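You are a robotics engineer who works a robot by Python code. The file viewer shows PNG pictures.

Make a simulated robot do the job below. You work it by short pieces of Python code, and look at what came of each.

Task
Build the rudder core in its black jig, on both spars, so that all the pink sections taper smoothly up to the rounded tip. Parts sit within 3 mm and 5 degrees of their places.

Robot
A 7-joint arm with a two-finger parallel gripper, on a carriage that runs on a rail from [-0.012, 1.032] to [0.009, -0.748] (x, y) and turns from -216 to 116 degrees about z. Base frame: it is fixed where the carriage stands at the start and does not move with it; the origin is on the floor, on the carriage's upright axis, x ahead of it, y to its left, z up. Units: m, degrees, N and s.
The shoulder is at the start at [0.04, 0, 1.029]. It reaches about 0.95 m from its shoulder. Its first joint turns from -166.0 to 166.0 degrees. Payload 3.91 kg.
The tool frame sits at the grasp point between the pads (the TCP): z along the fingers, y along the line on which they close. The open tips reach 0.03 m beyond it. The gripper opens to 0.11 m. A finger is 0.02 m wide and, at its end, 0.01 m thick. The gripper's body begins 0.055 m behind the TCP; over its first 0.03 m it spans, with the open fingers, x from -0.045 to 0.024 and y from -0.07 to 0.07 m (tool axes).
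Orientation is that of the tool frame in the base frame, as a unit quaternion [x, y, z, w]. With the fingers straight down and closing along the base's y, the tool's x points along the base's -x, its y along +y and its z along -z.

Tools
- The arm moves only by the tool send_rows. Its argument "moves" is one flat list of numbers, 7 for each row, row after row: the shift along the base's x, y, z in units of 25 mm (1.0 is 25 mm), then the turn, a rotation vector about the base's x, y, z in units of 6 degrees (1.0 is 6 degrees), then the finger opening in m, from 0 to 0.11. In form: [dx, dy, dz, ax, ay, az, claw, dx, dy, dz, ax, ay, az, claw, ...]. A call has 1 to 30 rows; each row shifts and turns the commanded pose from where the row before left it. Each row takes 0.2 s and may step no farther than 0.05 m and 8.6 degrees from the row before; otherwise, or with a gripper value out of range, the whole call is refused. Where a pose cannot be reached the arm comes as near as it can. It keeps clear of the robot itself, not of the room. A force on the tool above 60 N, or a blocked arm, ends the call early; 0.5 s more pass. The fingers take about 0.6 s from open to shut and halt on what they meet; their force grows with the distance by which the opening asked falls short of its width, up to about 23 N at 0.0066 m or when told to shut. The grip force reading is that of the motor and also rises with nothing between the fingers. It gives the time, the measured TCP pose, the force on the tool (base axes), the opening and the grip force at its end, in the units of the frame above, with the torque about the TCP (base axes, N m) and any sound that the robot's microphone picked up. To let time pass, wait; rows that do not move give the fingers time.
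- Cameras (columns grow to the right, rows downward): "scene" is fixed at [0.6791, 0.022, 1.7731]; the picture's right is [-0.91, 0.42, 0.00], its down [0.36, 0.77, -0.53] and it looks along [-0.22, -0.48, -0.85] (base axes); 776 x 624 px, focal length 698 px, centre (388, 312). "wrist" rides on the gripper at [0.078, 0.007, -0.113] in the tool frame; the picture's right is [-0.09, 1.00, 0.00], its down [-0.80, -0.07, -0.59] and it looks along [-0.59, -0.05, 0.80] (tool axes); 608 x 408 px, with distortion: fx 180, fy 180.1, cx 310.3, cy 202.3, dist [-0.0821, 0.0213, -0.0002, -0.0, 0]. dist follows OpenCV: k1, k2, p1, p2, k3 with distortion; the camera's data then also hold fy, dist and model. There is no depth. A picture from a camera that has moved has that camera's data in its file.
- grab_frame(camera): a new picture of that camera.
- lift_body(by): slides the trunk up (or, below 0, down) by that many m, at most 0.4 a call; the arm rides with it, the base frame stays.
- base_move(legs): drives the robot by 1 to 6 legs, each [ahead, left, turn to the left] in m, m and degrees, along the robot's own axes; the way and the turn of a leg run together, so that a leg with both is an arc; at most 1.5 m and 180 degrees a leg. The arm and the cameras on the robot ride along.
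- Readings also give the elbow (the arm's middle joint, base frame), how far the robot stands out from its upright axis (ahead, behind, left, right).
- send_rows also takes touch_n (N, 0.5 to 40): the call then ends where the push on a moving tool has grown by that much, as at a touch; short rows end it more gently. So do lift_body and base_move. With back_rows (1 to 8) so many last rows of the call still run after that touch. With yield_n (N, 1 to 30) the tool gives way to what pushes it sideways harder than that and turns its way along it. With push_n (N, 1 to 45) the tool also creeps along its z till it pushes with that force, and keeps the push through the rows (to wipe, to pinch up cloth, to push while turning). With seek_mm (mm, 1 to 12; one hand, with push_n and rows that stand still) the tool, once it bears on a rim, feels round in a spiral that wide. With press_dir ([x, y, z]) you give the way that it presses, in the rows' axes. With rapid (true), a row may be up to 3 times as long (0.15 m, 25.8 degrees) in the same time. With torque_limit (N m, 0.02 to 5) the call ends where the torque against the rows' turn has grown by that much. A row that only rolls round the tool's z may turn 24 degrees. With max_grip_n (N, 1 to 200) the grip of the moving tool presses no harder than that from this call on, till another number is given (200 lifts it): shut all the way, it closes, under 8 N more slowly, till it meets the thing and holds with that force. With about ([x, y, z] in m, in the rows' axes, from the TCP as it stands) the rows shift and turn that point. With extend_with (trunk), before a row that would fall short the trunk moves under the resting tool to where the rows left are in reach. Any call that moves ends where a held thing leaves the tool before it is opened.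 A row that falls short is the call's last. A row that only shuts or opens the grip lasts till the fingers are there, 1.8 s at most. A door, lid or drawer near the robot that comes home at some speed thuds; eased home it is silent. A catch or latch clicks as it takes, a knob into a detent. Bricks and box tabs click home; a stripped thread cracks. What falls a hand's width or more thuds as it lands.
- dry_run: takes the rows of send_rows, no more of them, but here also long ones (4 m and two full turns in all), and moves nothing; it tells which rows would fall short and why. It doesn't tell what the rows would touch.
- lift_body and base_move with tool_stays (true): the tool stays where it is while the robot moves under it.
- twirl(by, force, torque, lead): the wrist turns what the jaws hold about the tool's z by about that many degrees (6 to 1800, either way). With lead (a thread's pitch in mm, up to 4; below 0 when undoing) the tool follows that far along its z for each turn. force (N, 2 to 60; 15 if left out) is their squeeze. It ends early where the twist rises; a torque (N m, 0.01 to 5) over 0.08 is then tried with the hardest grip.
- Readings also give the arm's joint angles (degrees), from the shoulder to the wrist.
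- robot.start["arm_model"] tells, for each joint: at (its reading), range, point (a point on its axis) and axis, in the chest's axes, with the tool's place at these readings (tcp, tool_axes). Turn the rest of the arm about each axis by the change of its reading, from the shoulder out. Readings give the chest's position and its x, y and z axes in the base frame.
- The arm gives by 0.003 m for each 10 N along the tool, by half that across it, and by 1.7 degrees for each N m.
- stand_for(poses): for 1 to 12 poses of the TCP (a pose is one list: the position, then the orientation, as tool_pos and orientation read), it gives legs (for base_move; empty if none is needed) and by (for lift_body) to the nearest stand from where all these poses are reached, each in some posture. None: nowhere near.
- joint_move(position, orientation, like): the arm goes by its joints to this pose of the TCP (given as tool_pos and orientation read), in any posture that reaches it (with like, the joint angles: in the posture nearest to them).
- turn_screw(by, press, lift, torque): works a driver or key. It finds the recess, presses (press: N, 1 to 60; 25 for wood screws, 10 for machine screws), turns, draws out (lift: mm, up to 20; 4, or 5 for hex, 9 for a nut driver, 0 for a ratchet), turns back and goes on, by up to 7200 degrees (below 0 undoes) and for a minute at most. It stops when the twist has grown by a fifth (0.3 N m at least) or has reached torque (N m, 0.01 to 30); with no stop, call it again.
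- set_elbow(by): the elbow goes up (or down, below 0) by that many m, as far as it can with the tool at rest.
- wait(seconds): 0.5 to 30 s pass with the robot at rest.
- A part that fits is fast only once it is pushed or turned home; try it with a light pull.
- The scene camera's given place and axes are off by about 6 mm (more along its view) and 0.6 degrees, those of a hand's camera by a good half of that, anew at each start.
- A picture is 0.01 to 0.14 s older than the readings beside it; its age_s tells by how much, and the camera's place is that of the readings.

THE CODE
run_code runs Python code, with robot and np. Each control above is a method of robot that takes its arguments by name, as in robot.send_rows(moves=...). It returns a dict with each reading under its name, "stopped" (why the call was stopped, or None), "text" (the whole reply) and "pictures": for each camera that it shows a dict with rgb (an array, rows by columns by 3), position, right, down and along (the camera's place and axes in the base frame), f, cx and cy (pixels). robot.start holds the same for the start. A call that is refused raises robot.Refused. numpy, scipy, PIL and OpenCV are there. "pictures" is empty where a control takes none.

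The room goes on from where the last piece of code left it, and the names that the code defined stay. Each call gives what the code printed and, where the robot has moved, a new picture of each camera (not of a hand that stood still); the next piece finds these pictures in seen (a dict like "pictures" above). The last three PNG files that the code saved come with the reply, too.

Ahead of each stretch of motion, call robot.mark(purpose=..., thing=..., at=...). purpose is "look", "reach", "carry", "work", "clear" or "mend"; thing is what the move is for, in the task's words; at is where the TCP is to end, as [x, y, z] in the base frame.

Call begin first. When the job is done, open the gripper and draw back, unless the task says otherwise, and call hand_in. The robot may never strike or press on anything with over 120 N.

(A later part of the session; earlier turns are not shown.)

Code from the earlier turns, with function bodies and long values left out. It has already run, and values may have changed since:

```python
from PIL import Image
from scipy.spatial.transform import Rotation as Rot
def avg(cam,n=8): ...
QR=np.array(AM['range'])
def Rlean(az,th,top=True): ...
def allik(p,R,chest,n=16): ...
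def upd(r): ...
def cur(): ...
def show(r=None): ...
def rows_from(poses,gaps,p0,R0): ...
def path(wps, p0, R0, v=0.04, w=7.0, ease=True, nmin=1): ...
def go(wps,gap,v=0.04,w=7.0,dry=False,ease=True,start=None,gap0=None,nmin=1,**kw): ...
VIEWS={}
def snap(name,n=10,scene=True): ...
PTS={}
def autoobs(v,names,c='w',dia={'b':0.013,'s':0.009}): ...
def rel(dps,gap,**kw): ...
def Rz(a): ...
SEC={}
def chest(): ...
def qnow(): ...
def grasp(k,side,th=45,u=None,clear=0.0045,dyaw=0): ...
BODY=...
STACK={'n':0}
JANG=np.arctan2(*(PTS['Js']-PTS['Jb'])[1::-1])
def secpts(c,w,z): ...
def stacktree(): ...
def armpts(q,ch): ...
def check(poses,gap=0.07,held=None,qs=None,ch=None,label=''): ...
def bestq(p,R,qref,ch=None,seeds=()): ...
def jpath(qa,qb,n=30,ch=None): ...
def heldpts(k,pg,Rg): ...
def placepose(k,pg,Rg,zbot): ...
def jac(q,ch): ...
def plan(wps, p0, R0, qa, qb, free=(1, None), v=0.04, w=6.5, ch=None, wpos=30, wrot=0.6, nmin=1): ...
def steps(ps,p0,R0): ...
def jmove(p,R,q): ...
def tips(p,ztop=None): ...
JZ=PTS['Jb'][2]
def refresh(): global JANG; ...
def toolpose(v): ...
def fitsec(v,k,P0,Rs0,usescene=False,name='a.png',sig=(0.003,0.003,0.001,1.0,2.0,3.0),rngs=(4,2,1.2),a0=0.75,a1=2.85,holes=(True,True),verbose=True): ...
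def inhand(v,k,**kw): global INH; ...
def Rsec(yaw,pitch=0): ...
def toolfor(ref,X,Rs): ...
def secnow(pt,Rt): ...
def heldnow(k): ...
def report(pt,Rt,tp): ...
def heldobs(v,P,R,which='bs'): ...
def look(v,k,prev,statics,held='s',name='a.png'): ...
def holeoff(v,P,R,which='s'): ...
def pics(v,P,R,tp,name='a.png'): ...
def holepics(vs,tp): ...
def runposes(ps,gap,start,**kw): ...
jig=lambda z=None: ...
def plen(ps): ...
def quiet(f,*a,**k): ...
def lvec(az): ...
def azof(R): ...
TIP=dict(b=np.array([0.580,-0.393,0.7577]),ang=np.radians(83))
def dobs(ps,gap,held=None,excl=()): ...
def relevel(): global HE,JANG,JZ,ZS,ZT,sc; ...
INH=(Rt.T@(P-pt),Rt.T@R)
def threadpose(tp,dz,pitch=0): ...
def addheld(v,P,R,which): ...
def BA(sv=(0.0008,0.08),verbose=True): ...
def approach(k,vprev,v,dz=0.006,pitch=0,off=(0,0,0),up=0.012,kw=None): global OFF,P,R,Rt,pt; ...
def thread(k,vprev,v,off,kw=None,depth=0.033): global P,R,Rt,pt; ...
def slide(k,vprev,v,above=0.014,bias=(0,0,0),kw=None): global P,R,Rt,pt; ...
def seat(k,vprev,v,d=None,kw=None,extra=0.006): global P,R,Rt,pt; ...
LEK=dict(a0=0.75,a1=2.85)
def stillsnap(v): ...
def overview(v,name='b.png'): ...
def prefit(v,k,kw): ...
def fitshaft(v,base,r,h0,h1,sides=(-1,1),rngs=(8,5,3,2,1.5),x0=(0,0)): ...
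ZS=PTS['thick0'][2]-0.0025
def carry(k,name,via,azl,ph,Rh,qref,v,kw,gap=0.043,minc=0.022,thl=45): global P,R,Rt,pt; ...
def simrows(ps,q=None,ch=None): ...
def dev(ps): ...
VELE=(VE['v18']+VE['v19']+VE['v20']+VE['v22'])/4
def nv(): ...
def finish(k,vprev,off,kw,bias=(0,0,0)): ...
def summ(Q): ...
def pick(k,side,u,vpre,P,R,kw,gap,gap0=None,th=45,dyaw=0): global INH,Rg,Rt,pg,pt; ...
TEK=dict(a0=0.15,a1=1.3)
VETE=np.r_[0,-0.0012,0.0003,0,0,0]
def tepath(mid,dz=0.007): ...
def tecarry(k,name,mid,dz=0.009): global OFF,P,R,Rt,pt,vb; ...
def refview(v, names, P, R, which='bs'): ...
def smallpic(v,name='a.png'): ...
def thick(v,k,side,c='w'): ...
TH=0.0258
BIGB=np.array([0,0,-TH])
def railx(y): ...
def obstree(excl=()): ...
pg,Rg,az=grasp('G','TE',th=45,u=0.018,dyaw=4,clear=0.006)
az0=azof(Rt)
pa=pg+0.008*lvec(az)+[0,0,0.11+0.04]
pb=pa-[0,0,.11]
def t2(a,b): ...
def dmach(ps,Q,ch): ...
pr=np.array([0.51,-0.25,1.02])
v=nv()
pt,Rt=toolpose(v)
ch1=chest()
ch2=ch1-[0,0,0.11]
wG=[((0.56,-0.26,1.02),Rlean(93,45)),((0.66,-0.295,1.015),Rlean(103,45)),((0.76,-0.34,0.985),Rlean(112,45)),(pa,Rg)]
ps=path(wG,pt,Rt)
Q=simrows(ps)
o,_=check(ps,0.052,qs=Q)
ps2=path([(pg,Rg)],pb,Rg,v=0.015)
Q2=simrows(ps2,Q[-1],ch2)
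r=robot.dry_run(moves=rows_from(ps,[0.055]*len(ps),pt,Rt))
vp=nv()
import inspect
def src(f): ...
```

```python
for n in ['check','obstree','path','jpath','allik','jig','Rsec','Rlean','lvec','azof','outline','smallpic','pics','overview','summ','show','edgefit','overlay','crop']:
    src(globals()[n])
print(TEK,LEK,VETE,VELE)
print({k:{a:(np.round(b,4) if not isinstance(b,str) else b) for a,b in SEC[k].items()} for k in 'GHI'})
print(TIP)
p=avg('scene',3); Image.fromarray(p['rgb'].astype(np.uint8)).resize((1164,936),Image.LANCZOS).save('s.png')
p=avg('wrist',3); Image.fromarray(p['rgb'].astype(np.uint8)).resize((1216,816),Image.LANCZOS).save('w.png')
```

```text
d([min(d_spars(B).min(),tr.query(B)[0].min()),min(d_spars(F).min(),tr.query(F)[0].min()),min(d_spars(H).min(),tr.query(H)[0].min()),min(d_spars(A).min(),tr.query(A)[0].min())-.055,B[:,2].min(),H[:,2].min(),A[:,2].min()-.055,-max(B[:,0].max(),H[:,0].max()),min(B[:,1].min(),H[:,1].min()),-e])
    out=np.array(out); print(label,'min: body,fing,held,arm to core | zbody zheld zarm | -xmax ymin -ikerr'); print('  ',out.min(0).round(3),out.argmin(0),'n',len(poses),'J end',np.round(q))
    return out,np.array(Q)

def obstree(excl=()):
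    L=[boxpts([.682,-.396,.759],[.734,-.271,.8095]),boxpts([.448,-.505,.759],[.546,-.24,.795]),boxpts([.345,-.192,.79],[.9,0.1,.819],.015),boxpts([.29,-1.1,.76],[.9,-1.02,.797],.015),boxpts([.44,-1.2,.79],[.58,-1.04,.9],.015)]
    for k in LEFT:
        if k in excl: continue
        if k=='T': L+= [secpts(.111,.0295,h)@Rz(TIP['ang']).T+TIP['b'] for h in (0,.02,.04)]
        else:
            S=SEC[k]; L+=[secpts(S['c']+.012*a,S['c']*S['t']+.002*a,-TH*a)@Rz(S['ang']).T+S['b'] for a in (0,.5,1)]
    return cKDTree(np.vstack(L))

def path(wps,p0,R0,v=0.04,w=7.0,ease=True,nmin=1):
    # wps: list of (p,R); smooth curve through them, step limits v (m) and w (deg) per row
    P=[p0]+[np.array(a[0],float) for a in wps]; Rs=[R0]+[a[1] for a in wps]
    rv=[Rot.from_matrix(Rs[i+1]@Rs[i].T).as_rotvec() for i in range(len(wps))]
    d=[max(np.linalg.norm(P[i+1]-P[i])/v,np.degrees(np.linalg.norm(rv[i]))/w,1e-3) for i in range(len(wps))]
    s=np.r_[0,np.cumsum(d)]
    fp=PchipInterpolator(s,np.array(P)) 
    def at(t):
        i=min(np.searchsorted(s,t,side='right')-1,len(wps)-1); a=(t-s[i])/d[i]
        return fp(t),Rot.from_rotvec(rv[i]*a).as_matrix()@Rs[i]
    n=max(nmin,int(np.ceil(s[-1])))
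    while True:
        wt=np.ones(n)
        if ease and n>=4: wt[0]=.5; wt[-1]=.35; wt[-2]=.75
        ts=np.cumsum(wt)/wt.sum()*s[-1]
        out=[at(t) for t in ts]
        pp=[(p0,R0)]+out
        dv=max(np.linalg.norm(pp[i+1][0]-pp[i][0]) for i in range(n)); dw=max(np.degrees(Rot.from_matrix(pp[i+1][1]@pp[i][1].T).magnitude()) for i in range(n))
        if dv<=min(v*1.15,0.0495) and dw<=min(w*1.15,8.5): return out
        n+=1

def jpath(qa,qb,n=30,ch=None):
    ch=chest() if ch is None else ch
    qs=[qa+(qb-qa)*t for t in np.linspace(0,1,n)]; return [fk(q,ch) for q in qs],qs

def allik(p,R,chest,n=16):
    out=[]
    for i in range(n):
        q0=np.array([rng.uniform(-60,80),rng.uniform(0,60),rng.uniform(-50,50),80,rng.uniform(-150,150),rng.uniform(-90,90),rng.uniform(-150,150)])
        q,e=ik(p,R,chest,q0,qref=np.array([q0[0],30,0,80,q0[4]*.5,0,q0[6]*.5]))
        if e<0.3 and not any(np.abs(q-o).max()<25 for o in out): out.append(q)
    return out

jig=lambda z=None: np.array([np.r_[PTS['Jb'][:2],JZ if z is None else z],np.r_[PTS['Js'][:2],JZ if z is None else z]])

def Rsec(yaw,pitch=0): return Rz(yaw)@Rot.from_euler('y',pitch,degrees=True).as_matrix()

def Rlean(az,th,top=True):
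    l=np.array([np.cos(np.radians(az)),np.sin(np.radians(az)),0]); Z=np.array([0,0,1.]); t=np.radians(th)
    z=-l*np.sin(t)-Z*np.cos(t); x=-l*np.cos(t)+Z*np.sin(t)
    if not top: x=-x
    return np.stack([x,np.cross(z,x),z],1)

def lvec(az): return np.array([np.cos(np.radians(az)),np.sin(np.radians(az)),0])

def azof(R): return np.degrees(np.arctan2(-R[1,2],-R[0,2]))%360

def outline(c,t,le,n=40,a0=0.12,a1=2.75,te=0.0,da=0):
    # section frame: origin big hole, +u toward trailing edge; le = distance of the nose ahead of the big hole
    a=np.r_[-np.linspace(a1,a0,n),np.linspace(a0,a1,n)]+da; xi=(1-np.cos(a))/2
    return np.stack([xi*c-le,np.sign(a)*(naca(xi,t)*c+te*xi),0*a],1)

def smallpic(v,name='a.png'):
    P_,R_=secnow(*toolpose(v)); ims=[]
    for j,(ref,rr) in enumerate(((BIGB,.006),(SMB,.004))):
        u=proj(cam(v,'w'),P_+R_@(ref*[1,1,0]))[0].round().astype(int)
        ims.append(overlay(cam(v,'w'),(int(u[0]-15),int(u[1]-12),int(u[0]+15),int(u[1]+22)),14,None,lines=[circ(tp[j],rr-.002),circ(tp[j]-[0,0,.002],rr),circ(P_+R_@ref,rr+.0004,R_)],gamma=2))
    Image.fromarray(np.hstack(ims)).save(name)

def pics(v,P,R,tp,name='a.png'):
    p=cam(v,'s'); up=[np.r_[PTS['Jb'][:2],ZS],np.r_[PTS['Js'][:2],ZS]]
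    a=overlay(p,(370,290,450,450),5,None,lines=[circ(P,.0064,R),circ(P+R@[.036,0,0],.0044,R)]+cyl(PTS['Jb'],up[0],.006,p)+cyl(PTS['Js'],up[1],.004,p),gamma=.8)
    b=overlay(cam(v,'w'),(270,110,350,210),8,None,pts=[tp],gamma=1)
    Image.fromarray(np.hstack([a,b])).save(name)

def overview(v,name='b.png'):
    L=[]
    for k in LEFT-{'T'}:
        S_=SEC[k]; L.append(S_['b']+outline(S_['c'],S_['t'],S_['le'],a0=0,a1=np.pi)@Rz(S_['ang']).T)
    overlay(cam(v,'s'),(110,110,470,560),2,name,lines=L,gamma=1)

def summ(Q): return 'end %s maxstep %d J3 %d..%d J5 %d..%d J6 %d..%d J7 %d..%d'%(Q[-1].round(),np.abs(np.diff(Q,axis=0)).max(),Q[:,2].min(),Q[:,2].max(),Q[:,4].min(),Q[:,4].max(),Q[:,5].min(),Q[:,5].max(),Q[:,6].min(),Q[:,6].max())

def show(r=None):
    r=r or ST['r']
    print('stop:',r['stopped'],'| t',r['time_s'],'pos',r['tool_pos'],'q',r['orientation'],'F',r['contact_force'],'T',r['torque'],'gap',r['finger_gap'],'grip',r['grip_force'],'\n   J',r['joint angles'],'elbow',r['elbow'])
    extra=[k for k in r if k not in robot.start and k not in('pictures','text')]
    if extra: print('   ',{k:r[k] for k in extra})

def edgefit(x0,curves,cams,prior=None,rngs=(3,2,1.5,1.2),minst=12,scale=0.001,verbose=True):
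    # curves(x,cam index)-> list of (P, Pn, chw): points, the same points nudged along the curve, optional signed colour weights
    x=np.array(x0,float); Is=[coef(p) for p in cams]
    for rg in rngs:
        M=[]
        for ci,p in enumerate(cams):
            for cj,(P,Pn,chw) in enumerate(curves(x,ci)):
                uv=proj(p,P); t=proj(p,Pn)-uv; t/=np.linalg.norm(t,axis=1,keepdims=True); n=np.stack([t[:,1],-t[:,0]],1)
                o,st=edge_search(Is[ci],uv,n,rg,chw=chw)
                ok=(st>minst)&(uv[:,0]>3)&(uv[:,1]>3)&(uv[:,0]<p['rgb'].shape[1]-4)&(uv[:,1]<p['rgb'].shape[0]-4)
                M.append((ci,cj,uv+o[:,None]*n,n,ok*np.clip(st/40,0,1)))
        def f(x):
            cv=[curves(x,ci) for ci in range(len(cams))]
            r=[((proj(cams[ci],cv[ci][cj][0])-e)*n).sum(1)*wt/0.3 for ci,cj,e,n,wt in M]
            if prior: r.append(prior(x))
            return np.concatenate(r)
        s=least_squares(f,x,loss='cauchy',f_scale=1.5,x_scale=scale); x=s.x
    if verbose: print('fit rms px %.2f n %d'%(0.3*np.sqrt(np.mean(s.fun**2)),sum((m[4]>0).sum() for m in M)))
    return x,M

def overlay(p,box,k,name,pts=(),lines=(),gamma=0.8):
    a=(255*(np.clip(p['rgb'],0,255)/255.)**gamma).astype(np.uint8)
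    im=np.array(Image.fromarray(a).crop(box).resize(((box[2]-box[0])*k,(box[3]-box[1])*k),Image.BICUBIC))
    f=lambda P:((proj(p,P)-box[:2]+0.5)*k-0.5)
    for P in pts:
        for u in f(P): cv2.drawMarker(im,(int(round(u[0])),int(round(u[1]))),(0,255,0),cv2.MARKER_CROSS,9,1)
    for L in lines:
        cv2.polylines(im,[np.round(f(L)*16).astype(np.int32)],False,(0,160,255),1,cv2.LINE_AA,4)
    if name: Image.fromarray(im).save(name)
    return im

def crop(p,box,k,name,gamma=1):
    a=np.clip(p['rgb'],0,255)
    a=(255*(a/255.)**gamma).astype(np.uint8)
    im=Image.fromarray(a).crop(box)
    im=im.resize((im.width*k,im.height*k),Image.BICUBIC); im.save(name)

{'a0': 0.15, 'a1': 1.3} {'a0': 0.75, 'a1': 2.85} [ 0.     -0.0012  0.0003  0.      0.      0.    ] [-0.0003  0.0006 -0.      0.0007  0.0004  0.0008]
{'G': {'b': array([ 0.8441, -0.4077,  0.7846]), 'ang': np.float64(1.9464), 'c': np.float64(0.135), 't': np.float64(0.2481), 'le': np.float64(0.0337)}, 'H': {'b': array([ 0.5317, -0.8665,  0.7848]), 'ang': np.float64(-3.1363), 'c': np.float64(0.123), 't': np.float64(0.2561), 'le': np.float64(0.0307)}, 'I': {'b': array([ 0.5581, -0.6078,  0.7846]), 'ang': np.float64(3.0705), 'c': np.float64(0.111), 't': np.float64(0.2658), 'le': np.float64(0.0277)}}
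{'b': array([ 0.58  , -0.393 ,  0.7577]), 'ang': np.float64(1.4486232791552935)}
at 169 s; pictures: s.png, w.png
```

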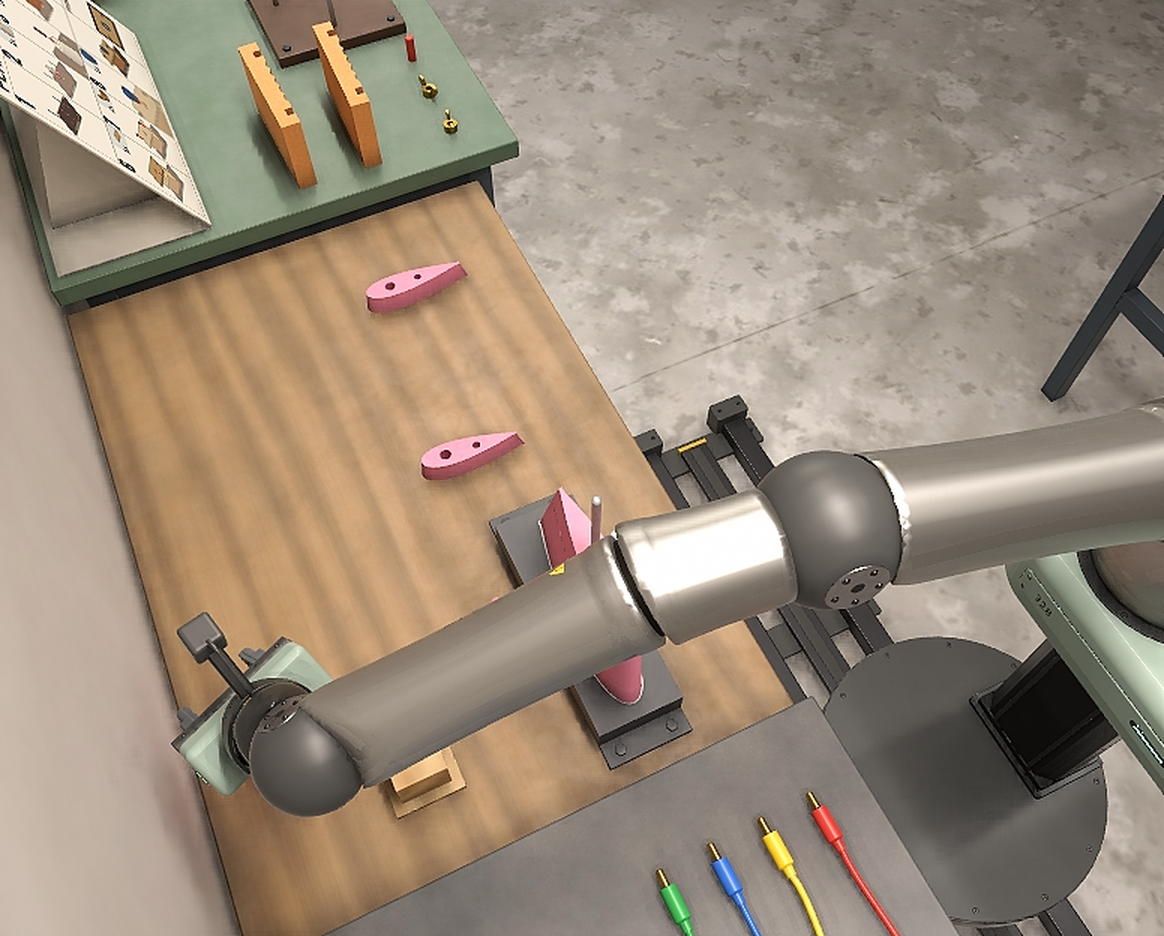

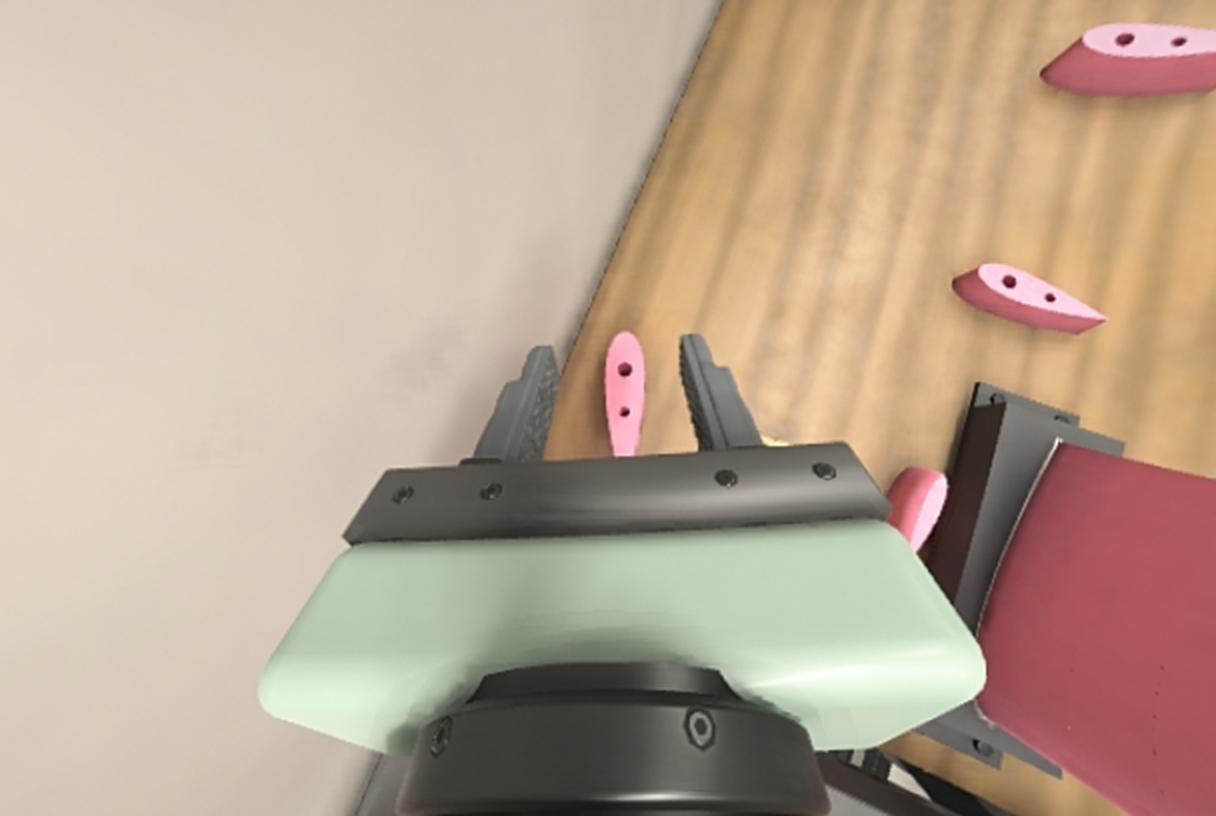

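```python
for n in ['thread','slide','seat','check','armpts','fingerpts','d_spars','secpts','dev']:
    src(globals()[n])
print(BODY.min(0),BODY.max(0),len(BODY)); print(QR)
print(INH)
```

```text
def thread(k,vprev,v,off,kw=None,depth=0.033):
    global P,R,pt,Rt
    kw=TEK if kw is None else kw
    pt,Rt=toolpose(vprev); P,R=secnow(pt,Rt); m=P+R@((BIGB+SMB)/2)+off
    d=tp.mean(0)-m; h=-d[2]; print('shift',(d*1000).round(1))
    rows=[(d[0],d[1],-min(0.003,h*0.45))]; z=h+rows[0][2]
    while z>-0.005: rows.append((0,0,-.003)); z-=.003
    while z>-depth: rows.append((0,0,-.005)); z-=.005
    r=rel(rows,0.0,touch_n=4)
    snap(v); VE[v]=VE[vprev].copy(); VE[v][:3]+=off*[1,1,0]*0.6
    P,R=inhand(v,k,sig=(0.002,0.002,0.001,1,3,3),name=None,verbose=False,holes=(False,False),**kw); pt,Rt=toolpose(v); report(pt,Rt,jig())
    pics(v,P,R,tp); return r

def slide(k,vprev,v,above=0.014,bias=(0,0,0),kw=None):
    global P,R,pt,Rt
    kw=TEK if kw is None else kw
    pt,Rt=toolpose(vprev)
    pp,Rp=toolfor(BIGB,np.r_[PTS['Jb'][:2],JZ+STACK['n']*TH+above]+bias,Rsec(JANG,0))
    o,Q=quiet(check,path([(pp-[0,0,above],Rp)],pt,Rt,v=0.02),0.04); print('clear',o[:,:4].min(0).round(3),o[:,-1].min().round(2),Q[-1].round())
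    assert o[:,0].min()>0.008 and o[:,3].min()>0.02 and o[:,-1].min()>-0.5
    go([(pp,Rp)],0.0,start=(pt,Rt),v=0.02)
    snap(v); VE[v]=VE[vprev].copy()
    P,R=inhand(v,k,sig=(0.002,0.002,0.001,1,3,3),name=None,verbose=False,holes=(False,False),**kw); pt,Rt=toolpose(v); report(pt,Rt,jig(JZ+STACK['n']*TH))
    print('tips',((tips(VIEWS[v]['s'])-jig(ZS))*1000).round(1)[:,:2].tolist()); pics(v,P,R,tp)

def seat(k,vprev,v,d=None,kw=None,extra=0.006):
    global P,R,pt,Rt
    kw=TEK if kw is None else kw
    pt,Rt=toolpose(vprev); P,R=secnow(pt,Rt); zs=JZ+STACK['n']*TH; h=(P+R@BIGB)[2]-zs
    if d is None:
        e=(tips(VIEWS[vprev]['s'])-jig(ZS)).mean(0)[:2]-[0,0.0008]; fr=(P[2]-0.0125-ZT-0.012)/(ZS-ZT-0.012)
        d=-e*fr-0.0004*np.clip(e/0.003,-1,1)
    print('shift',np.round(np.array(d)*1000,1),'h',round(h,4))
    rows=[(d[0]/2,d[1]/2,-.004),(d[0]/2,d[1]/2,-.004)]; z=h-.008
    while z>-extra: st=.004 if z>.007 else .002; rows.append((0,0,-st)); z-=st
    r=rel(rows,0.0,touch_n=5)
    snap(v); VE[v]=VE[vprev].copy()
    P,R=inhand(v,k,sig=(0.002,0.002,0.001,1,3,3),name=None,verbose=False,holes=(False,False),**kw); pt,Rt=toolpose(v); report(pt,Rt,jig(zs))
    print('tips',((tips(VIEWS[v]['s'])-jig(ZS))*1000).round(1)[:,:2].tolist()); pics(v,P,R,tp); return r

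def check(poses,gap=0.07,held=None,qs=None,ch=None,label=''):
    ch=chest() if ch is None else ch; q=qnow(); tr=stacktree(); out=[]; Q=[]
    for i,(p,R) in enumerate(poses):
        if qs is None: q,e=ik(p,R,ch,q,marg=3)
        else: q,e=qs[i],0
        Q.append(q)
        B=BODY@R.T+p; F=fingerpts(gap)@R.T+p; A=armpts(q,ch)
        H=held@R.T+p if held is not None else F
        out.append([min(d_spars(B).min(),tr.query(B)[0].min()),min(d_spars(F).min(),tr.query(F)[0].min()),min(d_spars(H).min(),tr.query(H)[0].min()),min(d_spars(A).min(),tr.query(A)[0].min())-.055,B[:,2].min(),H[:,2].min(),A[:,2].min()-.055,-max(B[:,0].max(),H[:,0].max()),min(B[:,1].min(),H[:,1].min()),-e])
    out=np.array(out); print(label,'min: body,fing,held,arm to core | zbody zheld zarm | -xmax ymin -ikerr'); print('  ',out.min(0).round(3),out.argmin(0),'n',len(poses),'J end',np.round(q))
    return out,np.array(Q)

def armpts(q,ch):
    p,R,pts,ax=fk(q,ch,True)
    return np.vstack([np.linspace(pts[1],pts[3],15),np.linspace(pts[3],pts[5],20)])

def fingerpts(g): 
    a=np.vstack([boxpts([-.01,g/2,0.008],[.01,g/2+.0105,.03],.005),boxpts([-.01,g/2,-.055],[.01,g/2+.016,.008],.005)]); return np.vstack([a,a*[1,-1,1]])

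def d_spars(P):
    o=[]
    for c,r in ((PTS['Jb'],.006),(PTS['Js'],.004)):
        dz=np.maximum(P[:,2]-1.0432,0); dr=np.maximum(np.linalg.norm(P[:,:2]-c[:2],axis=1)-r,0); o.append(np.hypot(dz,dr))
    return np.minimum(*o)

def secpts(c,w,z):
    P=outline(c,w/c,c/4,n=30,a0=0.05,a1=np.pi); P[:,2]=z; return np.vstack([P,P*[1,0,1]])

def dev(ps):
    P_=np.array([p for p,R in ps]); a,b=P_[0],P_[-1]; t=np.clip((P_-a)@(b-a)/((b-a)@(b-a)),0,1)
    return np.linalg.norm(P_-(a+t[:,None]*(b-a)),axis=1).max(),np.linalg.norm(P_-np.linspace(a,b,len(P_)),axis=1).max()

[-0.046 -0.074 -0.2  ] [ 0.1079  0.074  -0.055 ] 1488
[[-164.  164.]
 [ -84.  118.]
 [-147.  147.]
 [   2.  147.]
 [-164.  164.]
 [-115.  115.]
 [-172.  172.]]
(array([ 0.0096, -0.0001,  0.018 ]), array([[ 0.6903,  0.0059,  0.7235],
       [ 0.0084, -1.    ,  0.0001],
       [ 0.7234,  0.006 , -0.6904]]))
at 169 s; pictures: none, as the robot has not moved
```

```python
ch0=chest(); chl=ch0+[0,0,-0.11]
pg,Rg,az=grasp('G','TE',th=45,u=0.018,dyaw=4,clear=0.006); print(pg,az)
p0,R0=cur()
ps=path([(pg,Rg)],p0+[0,0,-.11],R0,v=0.018); Q=simrows(ps,ch=chl); print(summ(Q)); o,_=check(ps,0.055,qs=Q,ch=chl); dobs(ps,0.055,excl=('G',)); print(dmach(ps,Q,chl))
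S=SEC['G']; INHs=INH
INH=(Rg.T@(S['b']-pg),Rg.T@Rz(S['ang'])); print(INH)
tp=jig(ZS)+[[-.0001,.0015,0],[-.0005,.0012,0]]
for ch in (ch0,ch0+[0,0,-.05],chl):
    print('chest',ch)
    for dz in (0.048,):
        ph,Rh=threadpose(tp,dz,0)
        for q in allik(ph,Rh,ch,n=24):
            q,e=bestq(ph,Rh,q,ch=ch)
            pe,Re=toolfor(BIGB,np.r_[PTS['Jb'][:2],JZ+STACK['n']*TH],Rsec(JANG))
            ps=path([(pe,Re)],ph,Rh,v=.02); Q=simrows(ps,q,ch); o,_=quiet(check,ps,0.04,qs=Q,ch=ch)
            print(q.round(),round(e,2),summ(Q),o[:,3].min().round(3))
INHG=INH; INH=INHs
```

```text
[ 0.8284 -0.3718  0.7931] 115.52315034627163
end [ 11.  81.  10.  29. -58.  55. -98.] maxstep 3 J3 9..9 J5 -58..-58 J6 53..54 J7 -97..-96
 min: body,fing,held,arm to core | zbody zheld zarm | -xmax ymin -ikerr
   [ 0.199  0.246  0.246  0.034  0.799  0.765  0.883 -0.882 -0.414  0.   ] [0 0 0 2 2 2 2 2 2 0] n 3 J end [ 11.  81.  10.  29. -58.  55. -98.]
   others: body,fing,held [0.009 0.039 0.039] [2 2 2]
[0.065 0.04 ]
(array([0.0217, 0.0013, 0.0337]), array([[-0.7054, -0.0493,  0.7071],
       [-0.0698,  0.9976, -0.    ],
       [-0.7054, -0.0493, -0.7071]]))
chest [ 0.0007 -0.1347  1.1086]
[52. 37. 22. 80. 22. 92. 50.] 0.0 end [51. 48. 20. 85. 20. 79. 43.] maxstep 2 J3 19..21 J5 19..22 J6 78..91 J7 42..49 0.112
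[ 78.  77.  98.  80. 147. -97. -83.] 0.01 end [ 79.  87.  90.  85. 138. -89. -89.] maxstep 1 J3 89..97 J5 137..146 J6 -96..-88 J7 -88..-83 0.112
[  30.   36.  -12.   80. -143.  -99. -142.] 0.01 end [  31.   47.  -11.   85. -142.  -86. -151.] maxstep 2 J3 -11..-10 J5 -143..-142 J6 -97..-86 J7 -151..-142 0.108
[  37.   36.   -1.   80. -148.  -97. -138.] 0.01 end [  37.   47.   -1.   85. -148.  -83. -147.] maxstep 2 J3 0..0 J5 -147..-147 J6 -95..-83 J7 -146..-138 0.11
[42. 36.  6. 80. 29. 95. 44.] 0.0 end [42. 47.  6. 85. 28. 82. 36.] maxstep 2 J3 5..6 J5 28..29 J6 81..93 J7 36..43 0.111
chest [ 0.0007 -0.1347  1.0586]
[52. 35. 23. 76. 23. 98. 54.] 0.01 end [52. 44. 21. 84. 20. 83. 45.] maxstep 2 J3 21..22 J5 19..22 J6 83..96 J7 45..52 0.111
[  37.   33.   -1.   76. -147. -102. -135.] 0.01 end [  37.   42.   -1.   84. -148.  -88. -144.] maxstep 2 J3 -1..-1 J5 -147..-147 J6 -101..-88 J7 -144..-135 0.107
[  33.   34.   -9.   76. -144. -104. -137.] 0.01 end [  33.   43.   -8.   84. -144.  -90. -147.] maxstep 2 J3 -8..-8 J5 -144..-144 J6 -102..-89 J7 -146..-137 0.106
[ 41.  34.   5.  76.  31. 101.  47.] 0.01 end [41. 42.  5. 84. 29. 87. 38.] maxstep 2 J3 4..5 J5 29..30 J6 86..99 J7 38..46 0.108
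[  77.   74.  102.   76.  149. -101.  -80.] 0.01 end [ 79.  85.  94.  84. 140. -92. -86.] maxstep 1 J3 94..101 J5 139..148 J6 -100..-92 J7 -85..-80 0.111
chest [ 0.0007 -0.1347  0.9986]
[  74.   71.  107.   69.  150. -107.  -76.] 0.01 end [ 78.  82. 100.  82. 142. -97. -82.] maxstep 2 J3 100..106 J5 141..149 J6 -106..-97 J7 -81..-76 0.11
[-106.  -70.  -75.   69.  152. -106.  -78.] 0.01 end [-102.  -81.  -82.   82.  143.  -96.  -83.] maxstep 2 J3 -81..-75 J5 143..151 J6 -105..-96 J7 -83..-78 0.11
[  40.   32.    3.   69. -147. -109. -128.] 0.01 end [  40.   38.    2.   82. -150.  -93. -139.] maxstep 2 J3 2..2 J5 -149..-147 J6 -107..-93 J7 -139..-129 0.104
[ 51.  33.  21.  69.  26. 105.  57.] 0.01 end [51. 39. 20. 82. 22. 90. 48.] maxstep 2 J3 19..21 J5 22..25 J6 89..104 J7 47..56 0.107
[ 59.  36.  36.  69.  19. 103.  63.] 0.01 end [59. 42. 34. 82. 15. 88. 54.] maxstep 2 J3 34..36 J5 14..18 J6 87..101 J7 53..61 0.109
at 169 s; pictures: none, as the robot has not moved
```

```python
INHs=INH; chu=ch0+[0,0,.03]
for th,u in ((45,.018),(40,.02),(36,.022),(32,.024)):
    pg,Rg,az=grasp('G','TE',th=th,u=u,dyaw=4,clear=0.006)
    print('=== th',th,pg.round(3))
    for dl in (-0.11,-0.09):
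        chl=ch0+[0,0,dl]
        ps=path([(pg,Rg)],p0+[0,0,dl],R0,v=0.018); Q=simrows(ps,ch=chl); o,_=quiet(check,ps,0.055,qs=Q,ch=chl); d=quiet(dobs,ps,0.055,excl=('G',))
        print(dl,summ(Q),'arm',o[:,3].min().round(3),'xmax',-o[:,7].min().round(3),'obs',d.min(0).round(3),dmach(ps,Q,chl))
    INH=(Rg.T@(S['b']-pg),Rg.T@Rz(S['ang']))
    for ch in (ch0,chu):
        ph,Rh=threadpose(tp,0.048,0); q,e=bestq(ph,Rh,np.array([30,36,-12,80,-143,-99,-142.]),ch=ch)
        pe,Re=toolfor(BIGB,np.r_[PTS['Jb'][:2],JZ+STACK['n']*TH],Rsec(JANG))
        ps=path([(pe,Re)],ph,Rh,v=.02); Q=simrows(ps,q,ch); o,_=quiet(check,ps,0.04,qs=Q,ch=ch)
        sf=robot.stand_for(poses=[[float(x) for x in np.r_[p,Rot.from_matrix(R).as_quat()]] for p,R in ((ph,Rh),threadpose(tp,0.006,0),(pe,Re))])
        print(q.round(),round(e,2),summ(Q),o[:,:4].min(0).round(3),sf['text'] if isinstance(sf,dict) else sf)
INH=INHs
```

```text
=== th 45 [ 0.828 -0.372  0.793]
-0.11 end [ 11.  81.  10.  29. -58.  55. -98.] maxstep 3 J3 9..9 J5 -58..-58 J6 53..54 J7 -97..-96 arm 0.034 xmax 0.882 obs [0.009 0.039 0.039] [0.065 0.04 ]
-0.09 end [ 10.  83.  10.  27. -58.  54. -98.] maxstep 3 J3 9..9 J5 -58..-58 J6 53..54 J7 -97..-95 arm 0.036 xmax 0.882 obs [0.009 0.039 0.039] [0.063 0.04 ]
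[  32.   36.  -10.   80. -144.  -99. -141.] 0.01 end [  32.   47.   -9.   85. -143.  -86. -150.] maxstep 2 J3 -9..-8 J5 -144..-143 J6 -97..-85 J7 -150..-141 [0.021 0.011 0.011 0.109] legs: [[0.0006, -0.0633, 0.0]]
by: 0.0
[  30.   38.  -12.   82. -143.  -96. -144.] 0.0 end [  31.   50.  -10.   85. -142.  -84. -153.] maxstep 1 J3 -11..-10 J5 -143..-141 J6 -94..-83 J7 -152..-144 [0.021 0.011 0.011 0.11 ] legs: [[0.0006, -0.0633, 0.0]]
by: 0.0
=== th 40 [ 0.828 -0.372  0.794]
-0.11 end [  12.   84.   14.   20.  -54.   59. -107.] maxstep 8 J3 10..14 J5 -57..-53 J6 54..59 J7 -106..-98 arm 0.023 xmax 0.884 obs [0.015 0.041 0.041] [0.068 0.044]
-0.09 end [  11.   88.   14.   16.  -54.   59. -108.] maxstep 6 J3 9..14 J5 -58..-53 J6 54..59 J7 -107..-96 arm 0.024 xmax 0.884 obs [0.015 0.041 0.041] [0.065 0.047]
[  26.   35.  -16.   82. -144.  -96. -142.] 0.0 end [  27.   45.  -14.   87. -142.  -83. -151.] maxstep 2 J3 -15..-14 J5 -144..-142 J6 -95..-82 J7 -151..-142 [0.016 0.011 0.011 0.107] legs: [[0.0006, -0.0633, 0.0]]
by: 0.0
[  25.   37.  -18.   84. -143.  -94. -145.] 0.0 end [  26.   48.  -16.   88. -141.  -81. -154.] maxstep 2 J3 -17..-15 J5 -143..-140 J6 -92..-80 J7 -153..-145 [0.016 0.011 0.011 0.108] legs: [[0.0006, -0.0633, 0.0]]
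by: 0.0
=== th 36 [ 0.828 -0.371  0.795]
-0.11 end [  12.   87.   17.   12.  -51.   64. -113.] maxstep 12 J3 11..17 J5 -56..-50 J6 55..63 J7 -113..-100 arm 0.016 xmax 0.886 obs [0.018 0.043 0.043] [0.07  0.047]
-0.09 end [  12.   89.   17.   12.  -51.   62. -112.] maxstep 10 J3 10..17 J5 -57..-51 J6 54..62 J7 -112..-97 arm 0.019 xmax 0.886 obs [0.018 0.043 0.043] [0.066 0.049]
[  22.   34.  -21.   83. -145.  -94. -143.] 0.0 end [  23.   44.  -19.   89. -142.  -81. -152.] maxstep 2 J3 -21..-19 J5 -144..-141 J6 -93..-80 J7 -152..-143 [0.013 0.012 0.012 0.106] legs: []
by: 0.0
[  21.   36.  -23.   85. -143.  -92. -146.] 0.0 end [  22.   47.  -20.   89. -140.  -79. -155.] maxstep 2 J3 -22..-20 J5 -143..-139 J6 -90..-78 J7 -154..-146 [0.013 0.012 0.012 0.107] legs: []
by: 0.0
=== th 32 [ 0.828 -0.371  0.796]
-0.11 end [  11.   91.   20.    4.  -48.   69. -119.] maxstep 14 J3 12..20 J5 -55..-47 J6 56..68 J7 -119..-102 arm 0.011 xmax 0.888 obs [0.022 0.045 0.045] [0.073 0.051]
-0.09 end [  11.   93.   20.    2.  -48.   68. -119.] maxstep 15 J3 10..20 J5 -57..-47 J6 54..67 J7 -119..-98 arm 0.013 xmax 0.888 obs [0.022 0.045 0.045] [0.067 0.051]
[  17.   33.  -27.   84. -145.  -92. -144.] 0.0 end [  19.   43.  -24.   91. -141.  -78. -153.] maxstep 2 J3 -26..-24 J5 -144..-140 J6 -91..-78 J7 -153..-144 [0.009 0.011 0.011 0.105] legs: []
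by: 0.0
[  17.   35.  -28.   86. -144.  -89. -146.] 0.0 end [  19.   46.  -24.   91. -139.  -76. -155.] maxstep 2 J3 -27..-24 J5 -143..-138 J6 -88..-76 J7 -155..-147 [0.009 0.011 0.011 0.105] legs: []
by: 0.0
at 169 s; pictures: scene, wrist
```

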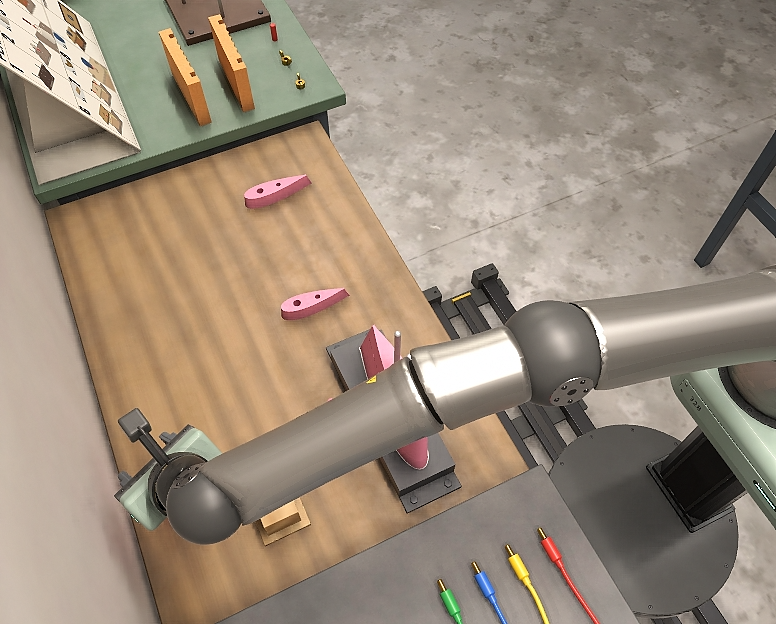

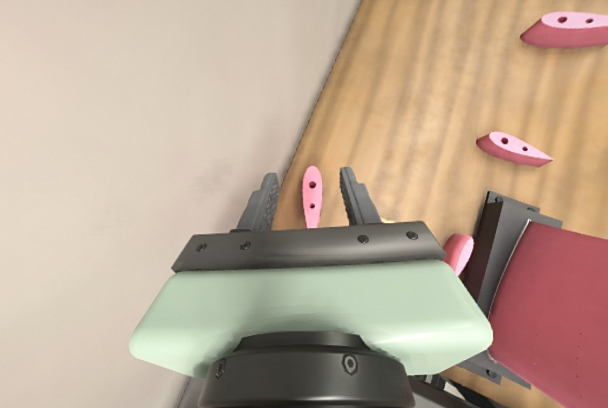

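```python
INHs=INH; n0=STACK['n']
def seq(yb,zb=1.109):
    global INH
    ch=np.array([0.0007-0.012*(yb+.1347),yb,zb]); print('##### base',ch.round(3))
    pg,Rg,az=grasp('G','TE',th=45,u=.018,dyaw=4,clear=0.006); S=SEC['G']; INH=(Rg.T@(S['b']-pg),Rg.T@Rz(S['ang']))
    # lift by trunk, then base moves under the tool
    q=np.array([11,81,10,29,-58,55,-98.]); q=simrows([(pg,Rg)],q,ch0+[0,0,-.11])[-1]
    pl=pg+[0,0,zb-(ch0[2]-.11)]; mins=[]
    for t in np.linspace(0,1,10):
        c=np.r_[ch0[:2],zb]*(1-t)+ch*t; q=simrows([(pl,Rg)],q,c)[-1]; o,_=quiet(check,[(pl,Rg)],0.035,qs=[q],ch=c); mins.append(o[0,3])
    print('after base',q.round(),np.round(mins,3))
    pp,Rp=threadpose(tp,0.009)
    wps=[(pl+[-0.05,0,.10],Rlean(130,45)),(np.array([.64,-.39,1.10]),Rlean(200,45)),(pp+[0.03,-0.03,0.04],Rlean(258,45)),(pp+[0,-.004,.016],Rp),(pp,Rp)]
    ps=path(wps,pl,Rg); Q=simrows(ps,q,ch); o,_=quiet(check,ps,0.04,heldnow('G'),qs=Q,ch=ch); print('G carry',len(ps),summ(Q),o[:-2,:4].min(0).round(3),-o[:,7].min().round(3))
    pe,Re=toolfor(BIGB,np.r_[PTS['Jb'][:2],JZ+6*TH],Rsec(JANG)); q=simrows(path([(pe,Re)],pp,Rp),Q[-1],ch)[-1]
    for k,n in (('H',7),('I',8)):
        pg,Rg,az=grasp(k,'TE',u=.017); S=SEC[k]
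        wps=[(pe+[0,-.035,.04],Re),(np.array([.49,-.52,1.0]),Rlean(240,45)),(pg+[-.01,0,.05],Rg),(pg,Rg)]
        ps=path(wps,pe,Re); Q=simrows(ps,q,ch); o,_=quiet(check,ps,0.05,qs=Q,ch=ch); print(k,'reach',summ(Q),o[3:,:4].min(0).round(3))
        INH=(Rg.T@(S['b']-pg),Rg.T@Rz(S['ang'])); pp,Rp=threadpose(tp,0.009)
        wps=[(pg+[0,0,.03],Rg),(np.array([.493,-.54,1.06]),Rlean(235,45)),(pp+[0,-0.05,0.04],Rlean(265,45)),(pp,Rp)]
        ps=path(wps,pg,Rg); Q=simrows(ps,Q[-1],ch); print(k,'carry',summ(Q))
        pe,Re=toolfor(BIGB,np.r_[PTS['Jb'][:2],JZ+n*TH],Rsec(JANG)); q=simrows(path([(pe,Re)],pp,Rp),Q[-1],ch)[-1]
for yb in (-0.235,-0.285,-0.35,-0.5): seq(yb)
INH=INHs
```

```text
##### base [ 0.002 -0.235  1.109]
after base [  3.  77.   9.  36. -59.  58. -88.] [0.065 0.064 0.063 0.061 0.06  0.058 0.057 0.055 0.053 0.051]
G carry 25 end [  77.   82.  100.   96.  -38.   84. -252.] maxstep 15 J3 7..101 J5 -71..-36 J6 11..85 J7 -251..-86 [0.092 0.043 0.036 0.075] 0.87
H reach end [  83.  103.   84.   38.  -53.   49. -244.] maxstep 7 J3 83..94 J5 -53..-41 J6 48..85 J7 -258..-239 [0.104 0.049 0.049 0.198]
H carry end [  79.   81.  100.   99.  -38.   81. -249.] maxstep 7 J3 83..102 J5 -53..-36 J6 49..84 J7 -248..-240
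I reach end [  65.   63.   22.  103.  -55.  -20. -178.] maxstep 24 J3 21..96 J5 -79..-40 J6 -20..82 J7 -253..-170 [0.061 0.064 0.064 0.142]
I carry end [  51.   32.   28.   99. -153.  -75. -126.] maxstep 31 J3 18..37 J5 -153..-55 J6 -79..-7 J7 -176..-118
##### base [ 0.003 -0.285  1.109]
after base [ -1.  78.   9.  36. -59.  61. -86.] [0.065 0.063 0.061 0.059 0.057 0.054 0.051 0.048 0.045 0.041]
G carry 25 end [  75.   82.  100.  102.  -39.   79. -246.] maxstep 15 J3 8..102 J5 -73..-37 J6 10..80 J7 -246..-83 [0.092 0.043 0.036 0.068] 0.87
H reach end [  92.  101.   79.   59.  -59.   40. -231.] maxstep 5 J3 78..95 J5 -58..-42 J6 39..79 J7 -252..-227 [0.104 0.049 0.049 0.198]
H carry end [  76.   81.  100.  104.  -39.   75. -243.] maxstep 5 J3 78..103 J5 -58..-36 J6 40..78 J7 -243..-229
I reach end [  58.   60.   18.  110.  -42.  -26. -185.] maxstep 27 J3 17..97 J5 -80..-41 J6 -26..77 J7 -248..-174 [0.061 0.064 0.064 0.142]
I carry end [  76.   82.  100.  104.  -40.   76. -243.] maxstep 28 J3 18..103 J5 -84..-37 J6 -24..79 J7 -242..-168
##### base [ 0.003 -0.35   1.109]
after base [ -6.  80.   9.  31. -58.  66. -85.] [0.065 0.062 0.059 0.056 0.052 0.048 0.043 0.037 0.03  0.022]
G carry 25 end [  70.   81.  101.  107.  -40.   72. -239.] maxstep 15 J3 8..102 J5 -75..-38 J6 9..73 J7 -239..-81 [0.092 0.043 0.036 0.056] 0.87
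H reach end [  96.   96.   71.   77.  -65.   29. -216.] maxstep 5 J3 71..95 J5 -65..-44 J6 29..72 J7 -245..-213 [0.104 0.049 0.049 0.198]
H carry end [  72.   80.  100.  109.  -41.   69. -236.] maxstep 5 J3 71..103 J5 -64..-38 J6 30..71 J7 -236..-214
I reach end [  49.   57.   14.  118.  -30.  -34. -191.] maxstep 25 J3 14..97 J5 -84..-29 J6 -33..70 J7 -241..-168 [0.061 0.064 0.064 0.142]
I carry end [  72.   80.  100.  109.  -41.   69. -236.] maxstep 29 J3 15..103 J5 -85..-30 J6 -32..72 J7 -235..-166
##### base [ 0.005 -0.5    1.109]
after base [-18.  85.  11.  19. -57.  77. -83.] [ 0.065  0.06   0.054  0.047  0.038  0.026  0.009 -0.026 -0.014 -0.009]
G carry 25 end [ -21.  112.   31.  -88.   30.  146. -241.] maxstep 28 J3 11..31 J5 -56..29 J6 78..146 J7 -240..-88 [ 0.092  0.043  0.036 -0.05 ] 0.87
H reach end [  19.  141.   51.  -82.   11.   90. -246.] maxstep 5 J3 31..50 J5 9..31 J6 90..144 J7 -249..-241 [0.104 0.049 0.049 0.069]
H carry end [ -23.  113.   32.  -91.   26.  145. -240.] maxstep 6 J3 32..50 J5 10..26 J6 92..149 J7 -248..-236
I reach end [ -29.  161.   55. -106.    2.   76. -206.] maxstep 8 J3 33..54 J5 0..27 J6 76..145 J7 -245..-205 [0.061 0.064 0.064 0.076]
I carry end [ -24.  112.   34.  -91.   24.  145. -241.] maxstep 9 J3 33..53 J5 0..24 J6 79..149 J7 -241..-206
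at 169 s; pictures: none, as the robot has not moved
```

```python
INHs=INH
def seq(yb,zb=1.109):
    global INH
    ch=np.array([0.0007-0.012*(yb+.1347),yb,zb]); print('##### base',ch.round(3))
    pg,Rg,az=grasp('G','TE',th=45,u=.018,dyaw=4,clear=0.006); S=SEC['G']; INH=(Rg.T@(S['b']-pg),Rg.T@Rz(S['ang']))
    pp,Rp=threadpose(tp,0.045); q,e=bestq(pp,Rp,np.array([25,30,0,95,-143,-80,-135.]),ch=ch); print('G over spars',q.round())
    pe,Re=toolfor(BIGB,np.r_[PTS['Jb'][:2],JZ+6*TH],Rsec(JANG)); q=simrows(path([(pe,Re)],pp,Rp),q,ch)[-1]
    for k,n in (('H',7),('I',8)):
        pg,Rg,az=grasp(k,'TE',u=.017); S=SEC[k]
        wps=[(pe+[0,-.035,.04],Re),(np.array([.49,-.52,1.0]),Rlean(240,45)),(pg+[-.01,0,.05],Rg),(pg,Rg)]
        ps=path(wps,pe,Re); Q=simrows(ps,q,ch); o,_=quiet(check,ps,0.05,qs=Q,ch=ch); print(k,'reach',summ(Q),o[3:,:4].min(0).round(3))
        INH=(Rg.T@(S['b']-pg),Rg.T@Rz(S['ang'])); pp,Rp=threadpose(tp,0.009)
        wps=[(pg+[0,0,.03],Rg),(np.array([.493,-.54,1.06]),Rlean(235,45)),(pp+[0,-0.05,0.04],Rlean(265,45)),(pp,Rp)]
        ps=path(wps,pg,Rg); Q=simrows(ps,Q[-1],ch); print(k,'carry',summ(Q))
        pe,Re=toolfor(BIGB,np.r_[PTS['Jb'][:2],JZ+n*TH],Rsec(JANG)); q=simrows(path([(pe,Re)],pp,Rp),Q[-1],ch)[-1]
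for yb in (-0.265,-0.32,-0.4,-0.5): seq(yb)
INH=INHG
# joint path from the lifted pose
pg,Rg,az=grasp('G','TE',th=45,u=.018,dyaw=4,clear=0.006)
q=simrows([(pg,Rg)],np.array([11,81,10,29,-58,55,-98.]),ch0+[0,0,-.11])[-1]; pl=pg+[0,0,.11]; held=heldnow('G')
for via,azl in (((.80,-.36,.96),120),((.76,-.34,1.0),130),((.72,-.32,1.04),140),((.68,-.30,1.06),150)):
    ps=path([(np.array(via),Rlean(azl,45))],pl,Rg); Q=simrows(ps,q,ch0); o1,_=quiet(check,ps,.035,held,qs=Q,ch=ch0)
    for d in (0.13,0.185):
        ph,Rh=threadpose(tp,0.045); ph=ph+[0,d,0]; qp,e=bestq(ph,Rh,np.array([25,30,0,95,-143,-80,-135.]),ch=ch0)
        ps,qs=jpath(Q[-1],qp,40,ch0); o,_=quiet(check,ps,.035,held,qs=qs,ch=ch0)
        print(via,d,Q[-1].round(),qp.round(),o1[:,:4].min(0).round(3),o[:,:4].min(0).round(3),'xmax',-o[:,7].min().round(3),'dev',np.round(dev(ps),3),'zmin',min(p[2] for p,_ in ps).round(3),'zmax',max(p[2] for p,_ in ps).round(3))
INH=INHs
```

```text
##### base [ 0.002 -0.265  1.109]
G over spars [  23.   26.   -5.   98. -141.  -86. -135.]
H reach end [  56.   80.  -15.   52. -101.  -52. -112.] maxstep 6 J3 -17..-4 J5 -140..-101 J6 -79..-51 J7 -145..-111 [0.104 0.049 0.049 0.197]
H carry end [  23.   28.   -5.  102. -138.  -80. -137.] maxstep 6 J3 -17..-5 J5 -138..-101 J6 -84..-52 J7 -137..-110
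I reach end [  38.   59.   -8.  107.  -54.  -40. -158.] maxstep 12 J3 -12..-5 J5 -138..-53 J6 -79..-38 J7 -157..-137 [0.061 0.064 0.064 0.142]
I carry end [  25.   28.   -3.  102. -139.  -79. -136.] maxstep 13 J3 -11..-2 J5 -139..-55 J6 -84..-38 J7 -156..-129
##### base [ 0.003 -0.32   1.109]
G over spars [  21.   23.    0.  102. -139.  -80. -131.]
H reach end [  54.   72.  -11.   70.  -96.  -46. -123.] maxstep 5 J3 -13..0 J5 -139..-95 J6 -73..-46 J7 -142..-120 [0.104 0.049 0.049 0.198]
H carry end [  21.   25.   -0.  107. -137.  -74. -133.] maxstep 4 J3 -13..0 J5 -137..-96 J6 -79..-46 J7 -133..-120
I reach end [  34.   57.   -6.  114.  -43.  -41. -166.] maxstep 13 J3 -7..0 J5 -137..-43 J6 -73..-38 J7 -166..-138 [0.061 0.064 0.064 0.142]
I carry end [  24.   25.    4.  107. -138.  -73. -132.] maxstep 15 J3 -6..3 J5 -138..-44 J6 -78..-37 J7 -164..-128
##### base [ 0.004 -0.4    1.109]
G over spars [  15.   20.    3.  107. -136.  -74. -126.]
H reach end [  51.   65.   -8.   88.  -83.  -42. -139.] maxstep 5 J3 -11..3 J5 -135..-83 J6 -67..-42 J7 -139..-132 [0.104 0.049 0.049 0.198]
H carry end [  16.   22.    4.  112. -133.  -67. -129.] maxstep 5 J3 -11..3 J5 -133..-84 J6 -71..-42 J7 -137..-125
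I reach end [  25.   55.   -6.  123.  -29.  -45. -172.] maxstep 13 J3 -6..3 J5 -133..-29 J6 -66..-38 J7 -172..-134 [0.061 0.064 0.064 0.142]
I carry end [  20.   22.    9.  112. -134.  -66. -128.] maxstep 15 J3 -5..8 J5 -135..-30 J6 -70..-36 J7 -171..-124
##### base [ 0.005 -0.5    1.109]
G over spars [   5.   18.    7.  110. -131.  -65. -120.]
H reach end [  43.   59.   -8.  106.  -65.  -43. -156.] maxstep 7 J3 -10..7 J5 -129..-64 J6 -59..-42 J7 -155..-133 [0.104 0.049 0.049 0.198]
H carry end [   7.   20.    9.  114. -128.  -58. -122.] maxstep 7 J3 -9..8 J5 -129..-66 J6 -62..-41 J7 -153..-119
I reach end [  11.   55.   -5.  130.  -13.  -50. -176.] maxstep 12 J3 -5..8 J5 -127..-12 J6 -57..-37 J7 -175..-129 [0.061 0.064 0.064 0.142]
I carry end [  13.   21.   16.  114. -130.  -56. -121.] maxstep 16 J3 -4..15 J5 -131..-13 J6 -61..-33 J7 -175..-118
(0.8, -0.36, 0.96) 0.13 [ 12.  64.   8.  54. -61.  47. -92.] [  23.   26.   -5.   97. -141.  -86. -135.] [0.186 0.238 0.255 0.092] [0.079 0.1   0.045 0.115] xmax 0.927 dev [0.129 0.171] zmin 0.96 zmax 1.122
(0.8, -0.36, 0.96) 0.185 [ 12.  64.   8.  54. -61.  47. -92.] [  21.   23.    0.  102. -139.  -81. -131.] [0.186 0.238 0.255 0.092] [0.106 0.14  0.082 0.115] xmax 0.925 dev [0.137 0.17 ] zmin 0.96 zmax 1.122
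(0.76, -0.34, 1.0) 0.13 [ 13.  51.   7.  75. -66.  36. -90.] [  23.   26.   -5.   97. -141.  -86. -135.] [0.141 0.202 0.208 0.082] [0.079 0.102 0.045 0.136] xmax 0.875 dev [0.098 0.135] zmin 1.0 zmax 1.122
(0.76, -0.34, 1.0) 0.185 [ 13.  51.   7.  75. -66.  36. -90.] [  21.   23.    0.  102. -139.  -81. -131.] [0.141 0.202 0.208 0.082] [0.107 0.142 0.083 0.137] xmax 0.872 dev [0.108 0.133] zmin 1.0 zmax 1.122
(0.72, -0.32, 1.04) 0.13 [ 15.  40.   8.  89. -70.  27. -92.] [  23.   26.   -5.   97. -141.  -86. -135.] [0.111 0.163 0.171 0.085] [0.081 0.105 0.046 0.135] xmax 0.83 dev [0.082 0.114] zmin 1.04 zmax 1.122
(0.72, -0.32, 1.04) 0.185 [ 15.  40.   8.  89. -70.  27. -92.] [  21.   23.    0.  102. -139.  -81. -131.] [0.111 0.163 0.171 0.085] [0.108 0.144 0.083 0.14 ] xmax 0.827 dev [0.093 0.112] zmin 1.04 zmax 1.122
(0.68, -0.3, 1.06) 0.13 [ 16.  31.   7. 101. -75.  18. -93.] [  23.   26.   -5.   97. -141.  -86. -135.] [0.092 0.13  0.131 0.085] [0.082 0.106 0.046 0.133] xmax 0.786 dev [0.072 0.097] zmin 1.06 zmax 1.122
(0.68, -0.3, 1.06) 0.185 [ 16.  31.   7. 101. -75.  18. -93.] [  21.   23.    0.  102. -139.  -81. -131.] [0.092 0.13  0.131 0.085] [0.092 0.13  0.083 0.135] xmax 0.783 dev [0.083 0.094] zmin 1.06 zmax 1.122
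at 169 s; pictures: none, as the robot has not moved
```

```python
pg,Rg,az=grasp('G','TE',th=45,u=.018,dyaw=4,clear=0.006)
robot.mark(purpose='reach',thing='seventh pink section',at=pg.tolist())
r=upd(robot.lift_body(by=-0.11)); show(r); print(chest())
vp=nv(); stillsnap(vp); S=SEC['G']
P,R=fitsec(vp,'G',S['b'],Rz(S['ang']),sig=(.005,.005,.001,.2,.2,5),**TEK); print(P,np.degrees(np.arctan2(R[1,0],R[0,0])),toolpose(vp)[0])
```

```text
stop: None | t 170.5 pos [0.8202, -0.3629, 0.8351] q [0.783, -0.491, 0.325, 0.203] F [-0.2, -0.4, -0.2] T [0.01, 0.03, 0.0] gap 0.0554 grip 0.0 
   J [11.3, 72.9, 10.5, 38.8, -59.7, 54.2, -95.3] elbow [0.4096, -0.1991, 1.0721]
[ 0.0015 -0.1341  0.9974]
fit rms px 0.14 n 128
 corr mm [-0.91  0.02 -0.13] deg [ 0.    0.   -0.01] grow [0.05 0.  ]
[ 0.8445 -0.4085  0.7845] 111.516824882957 [ 0.8217 -0.3646  0.8362]
at 171 s; pictures: scene, wrist, a.png
```

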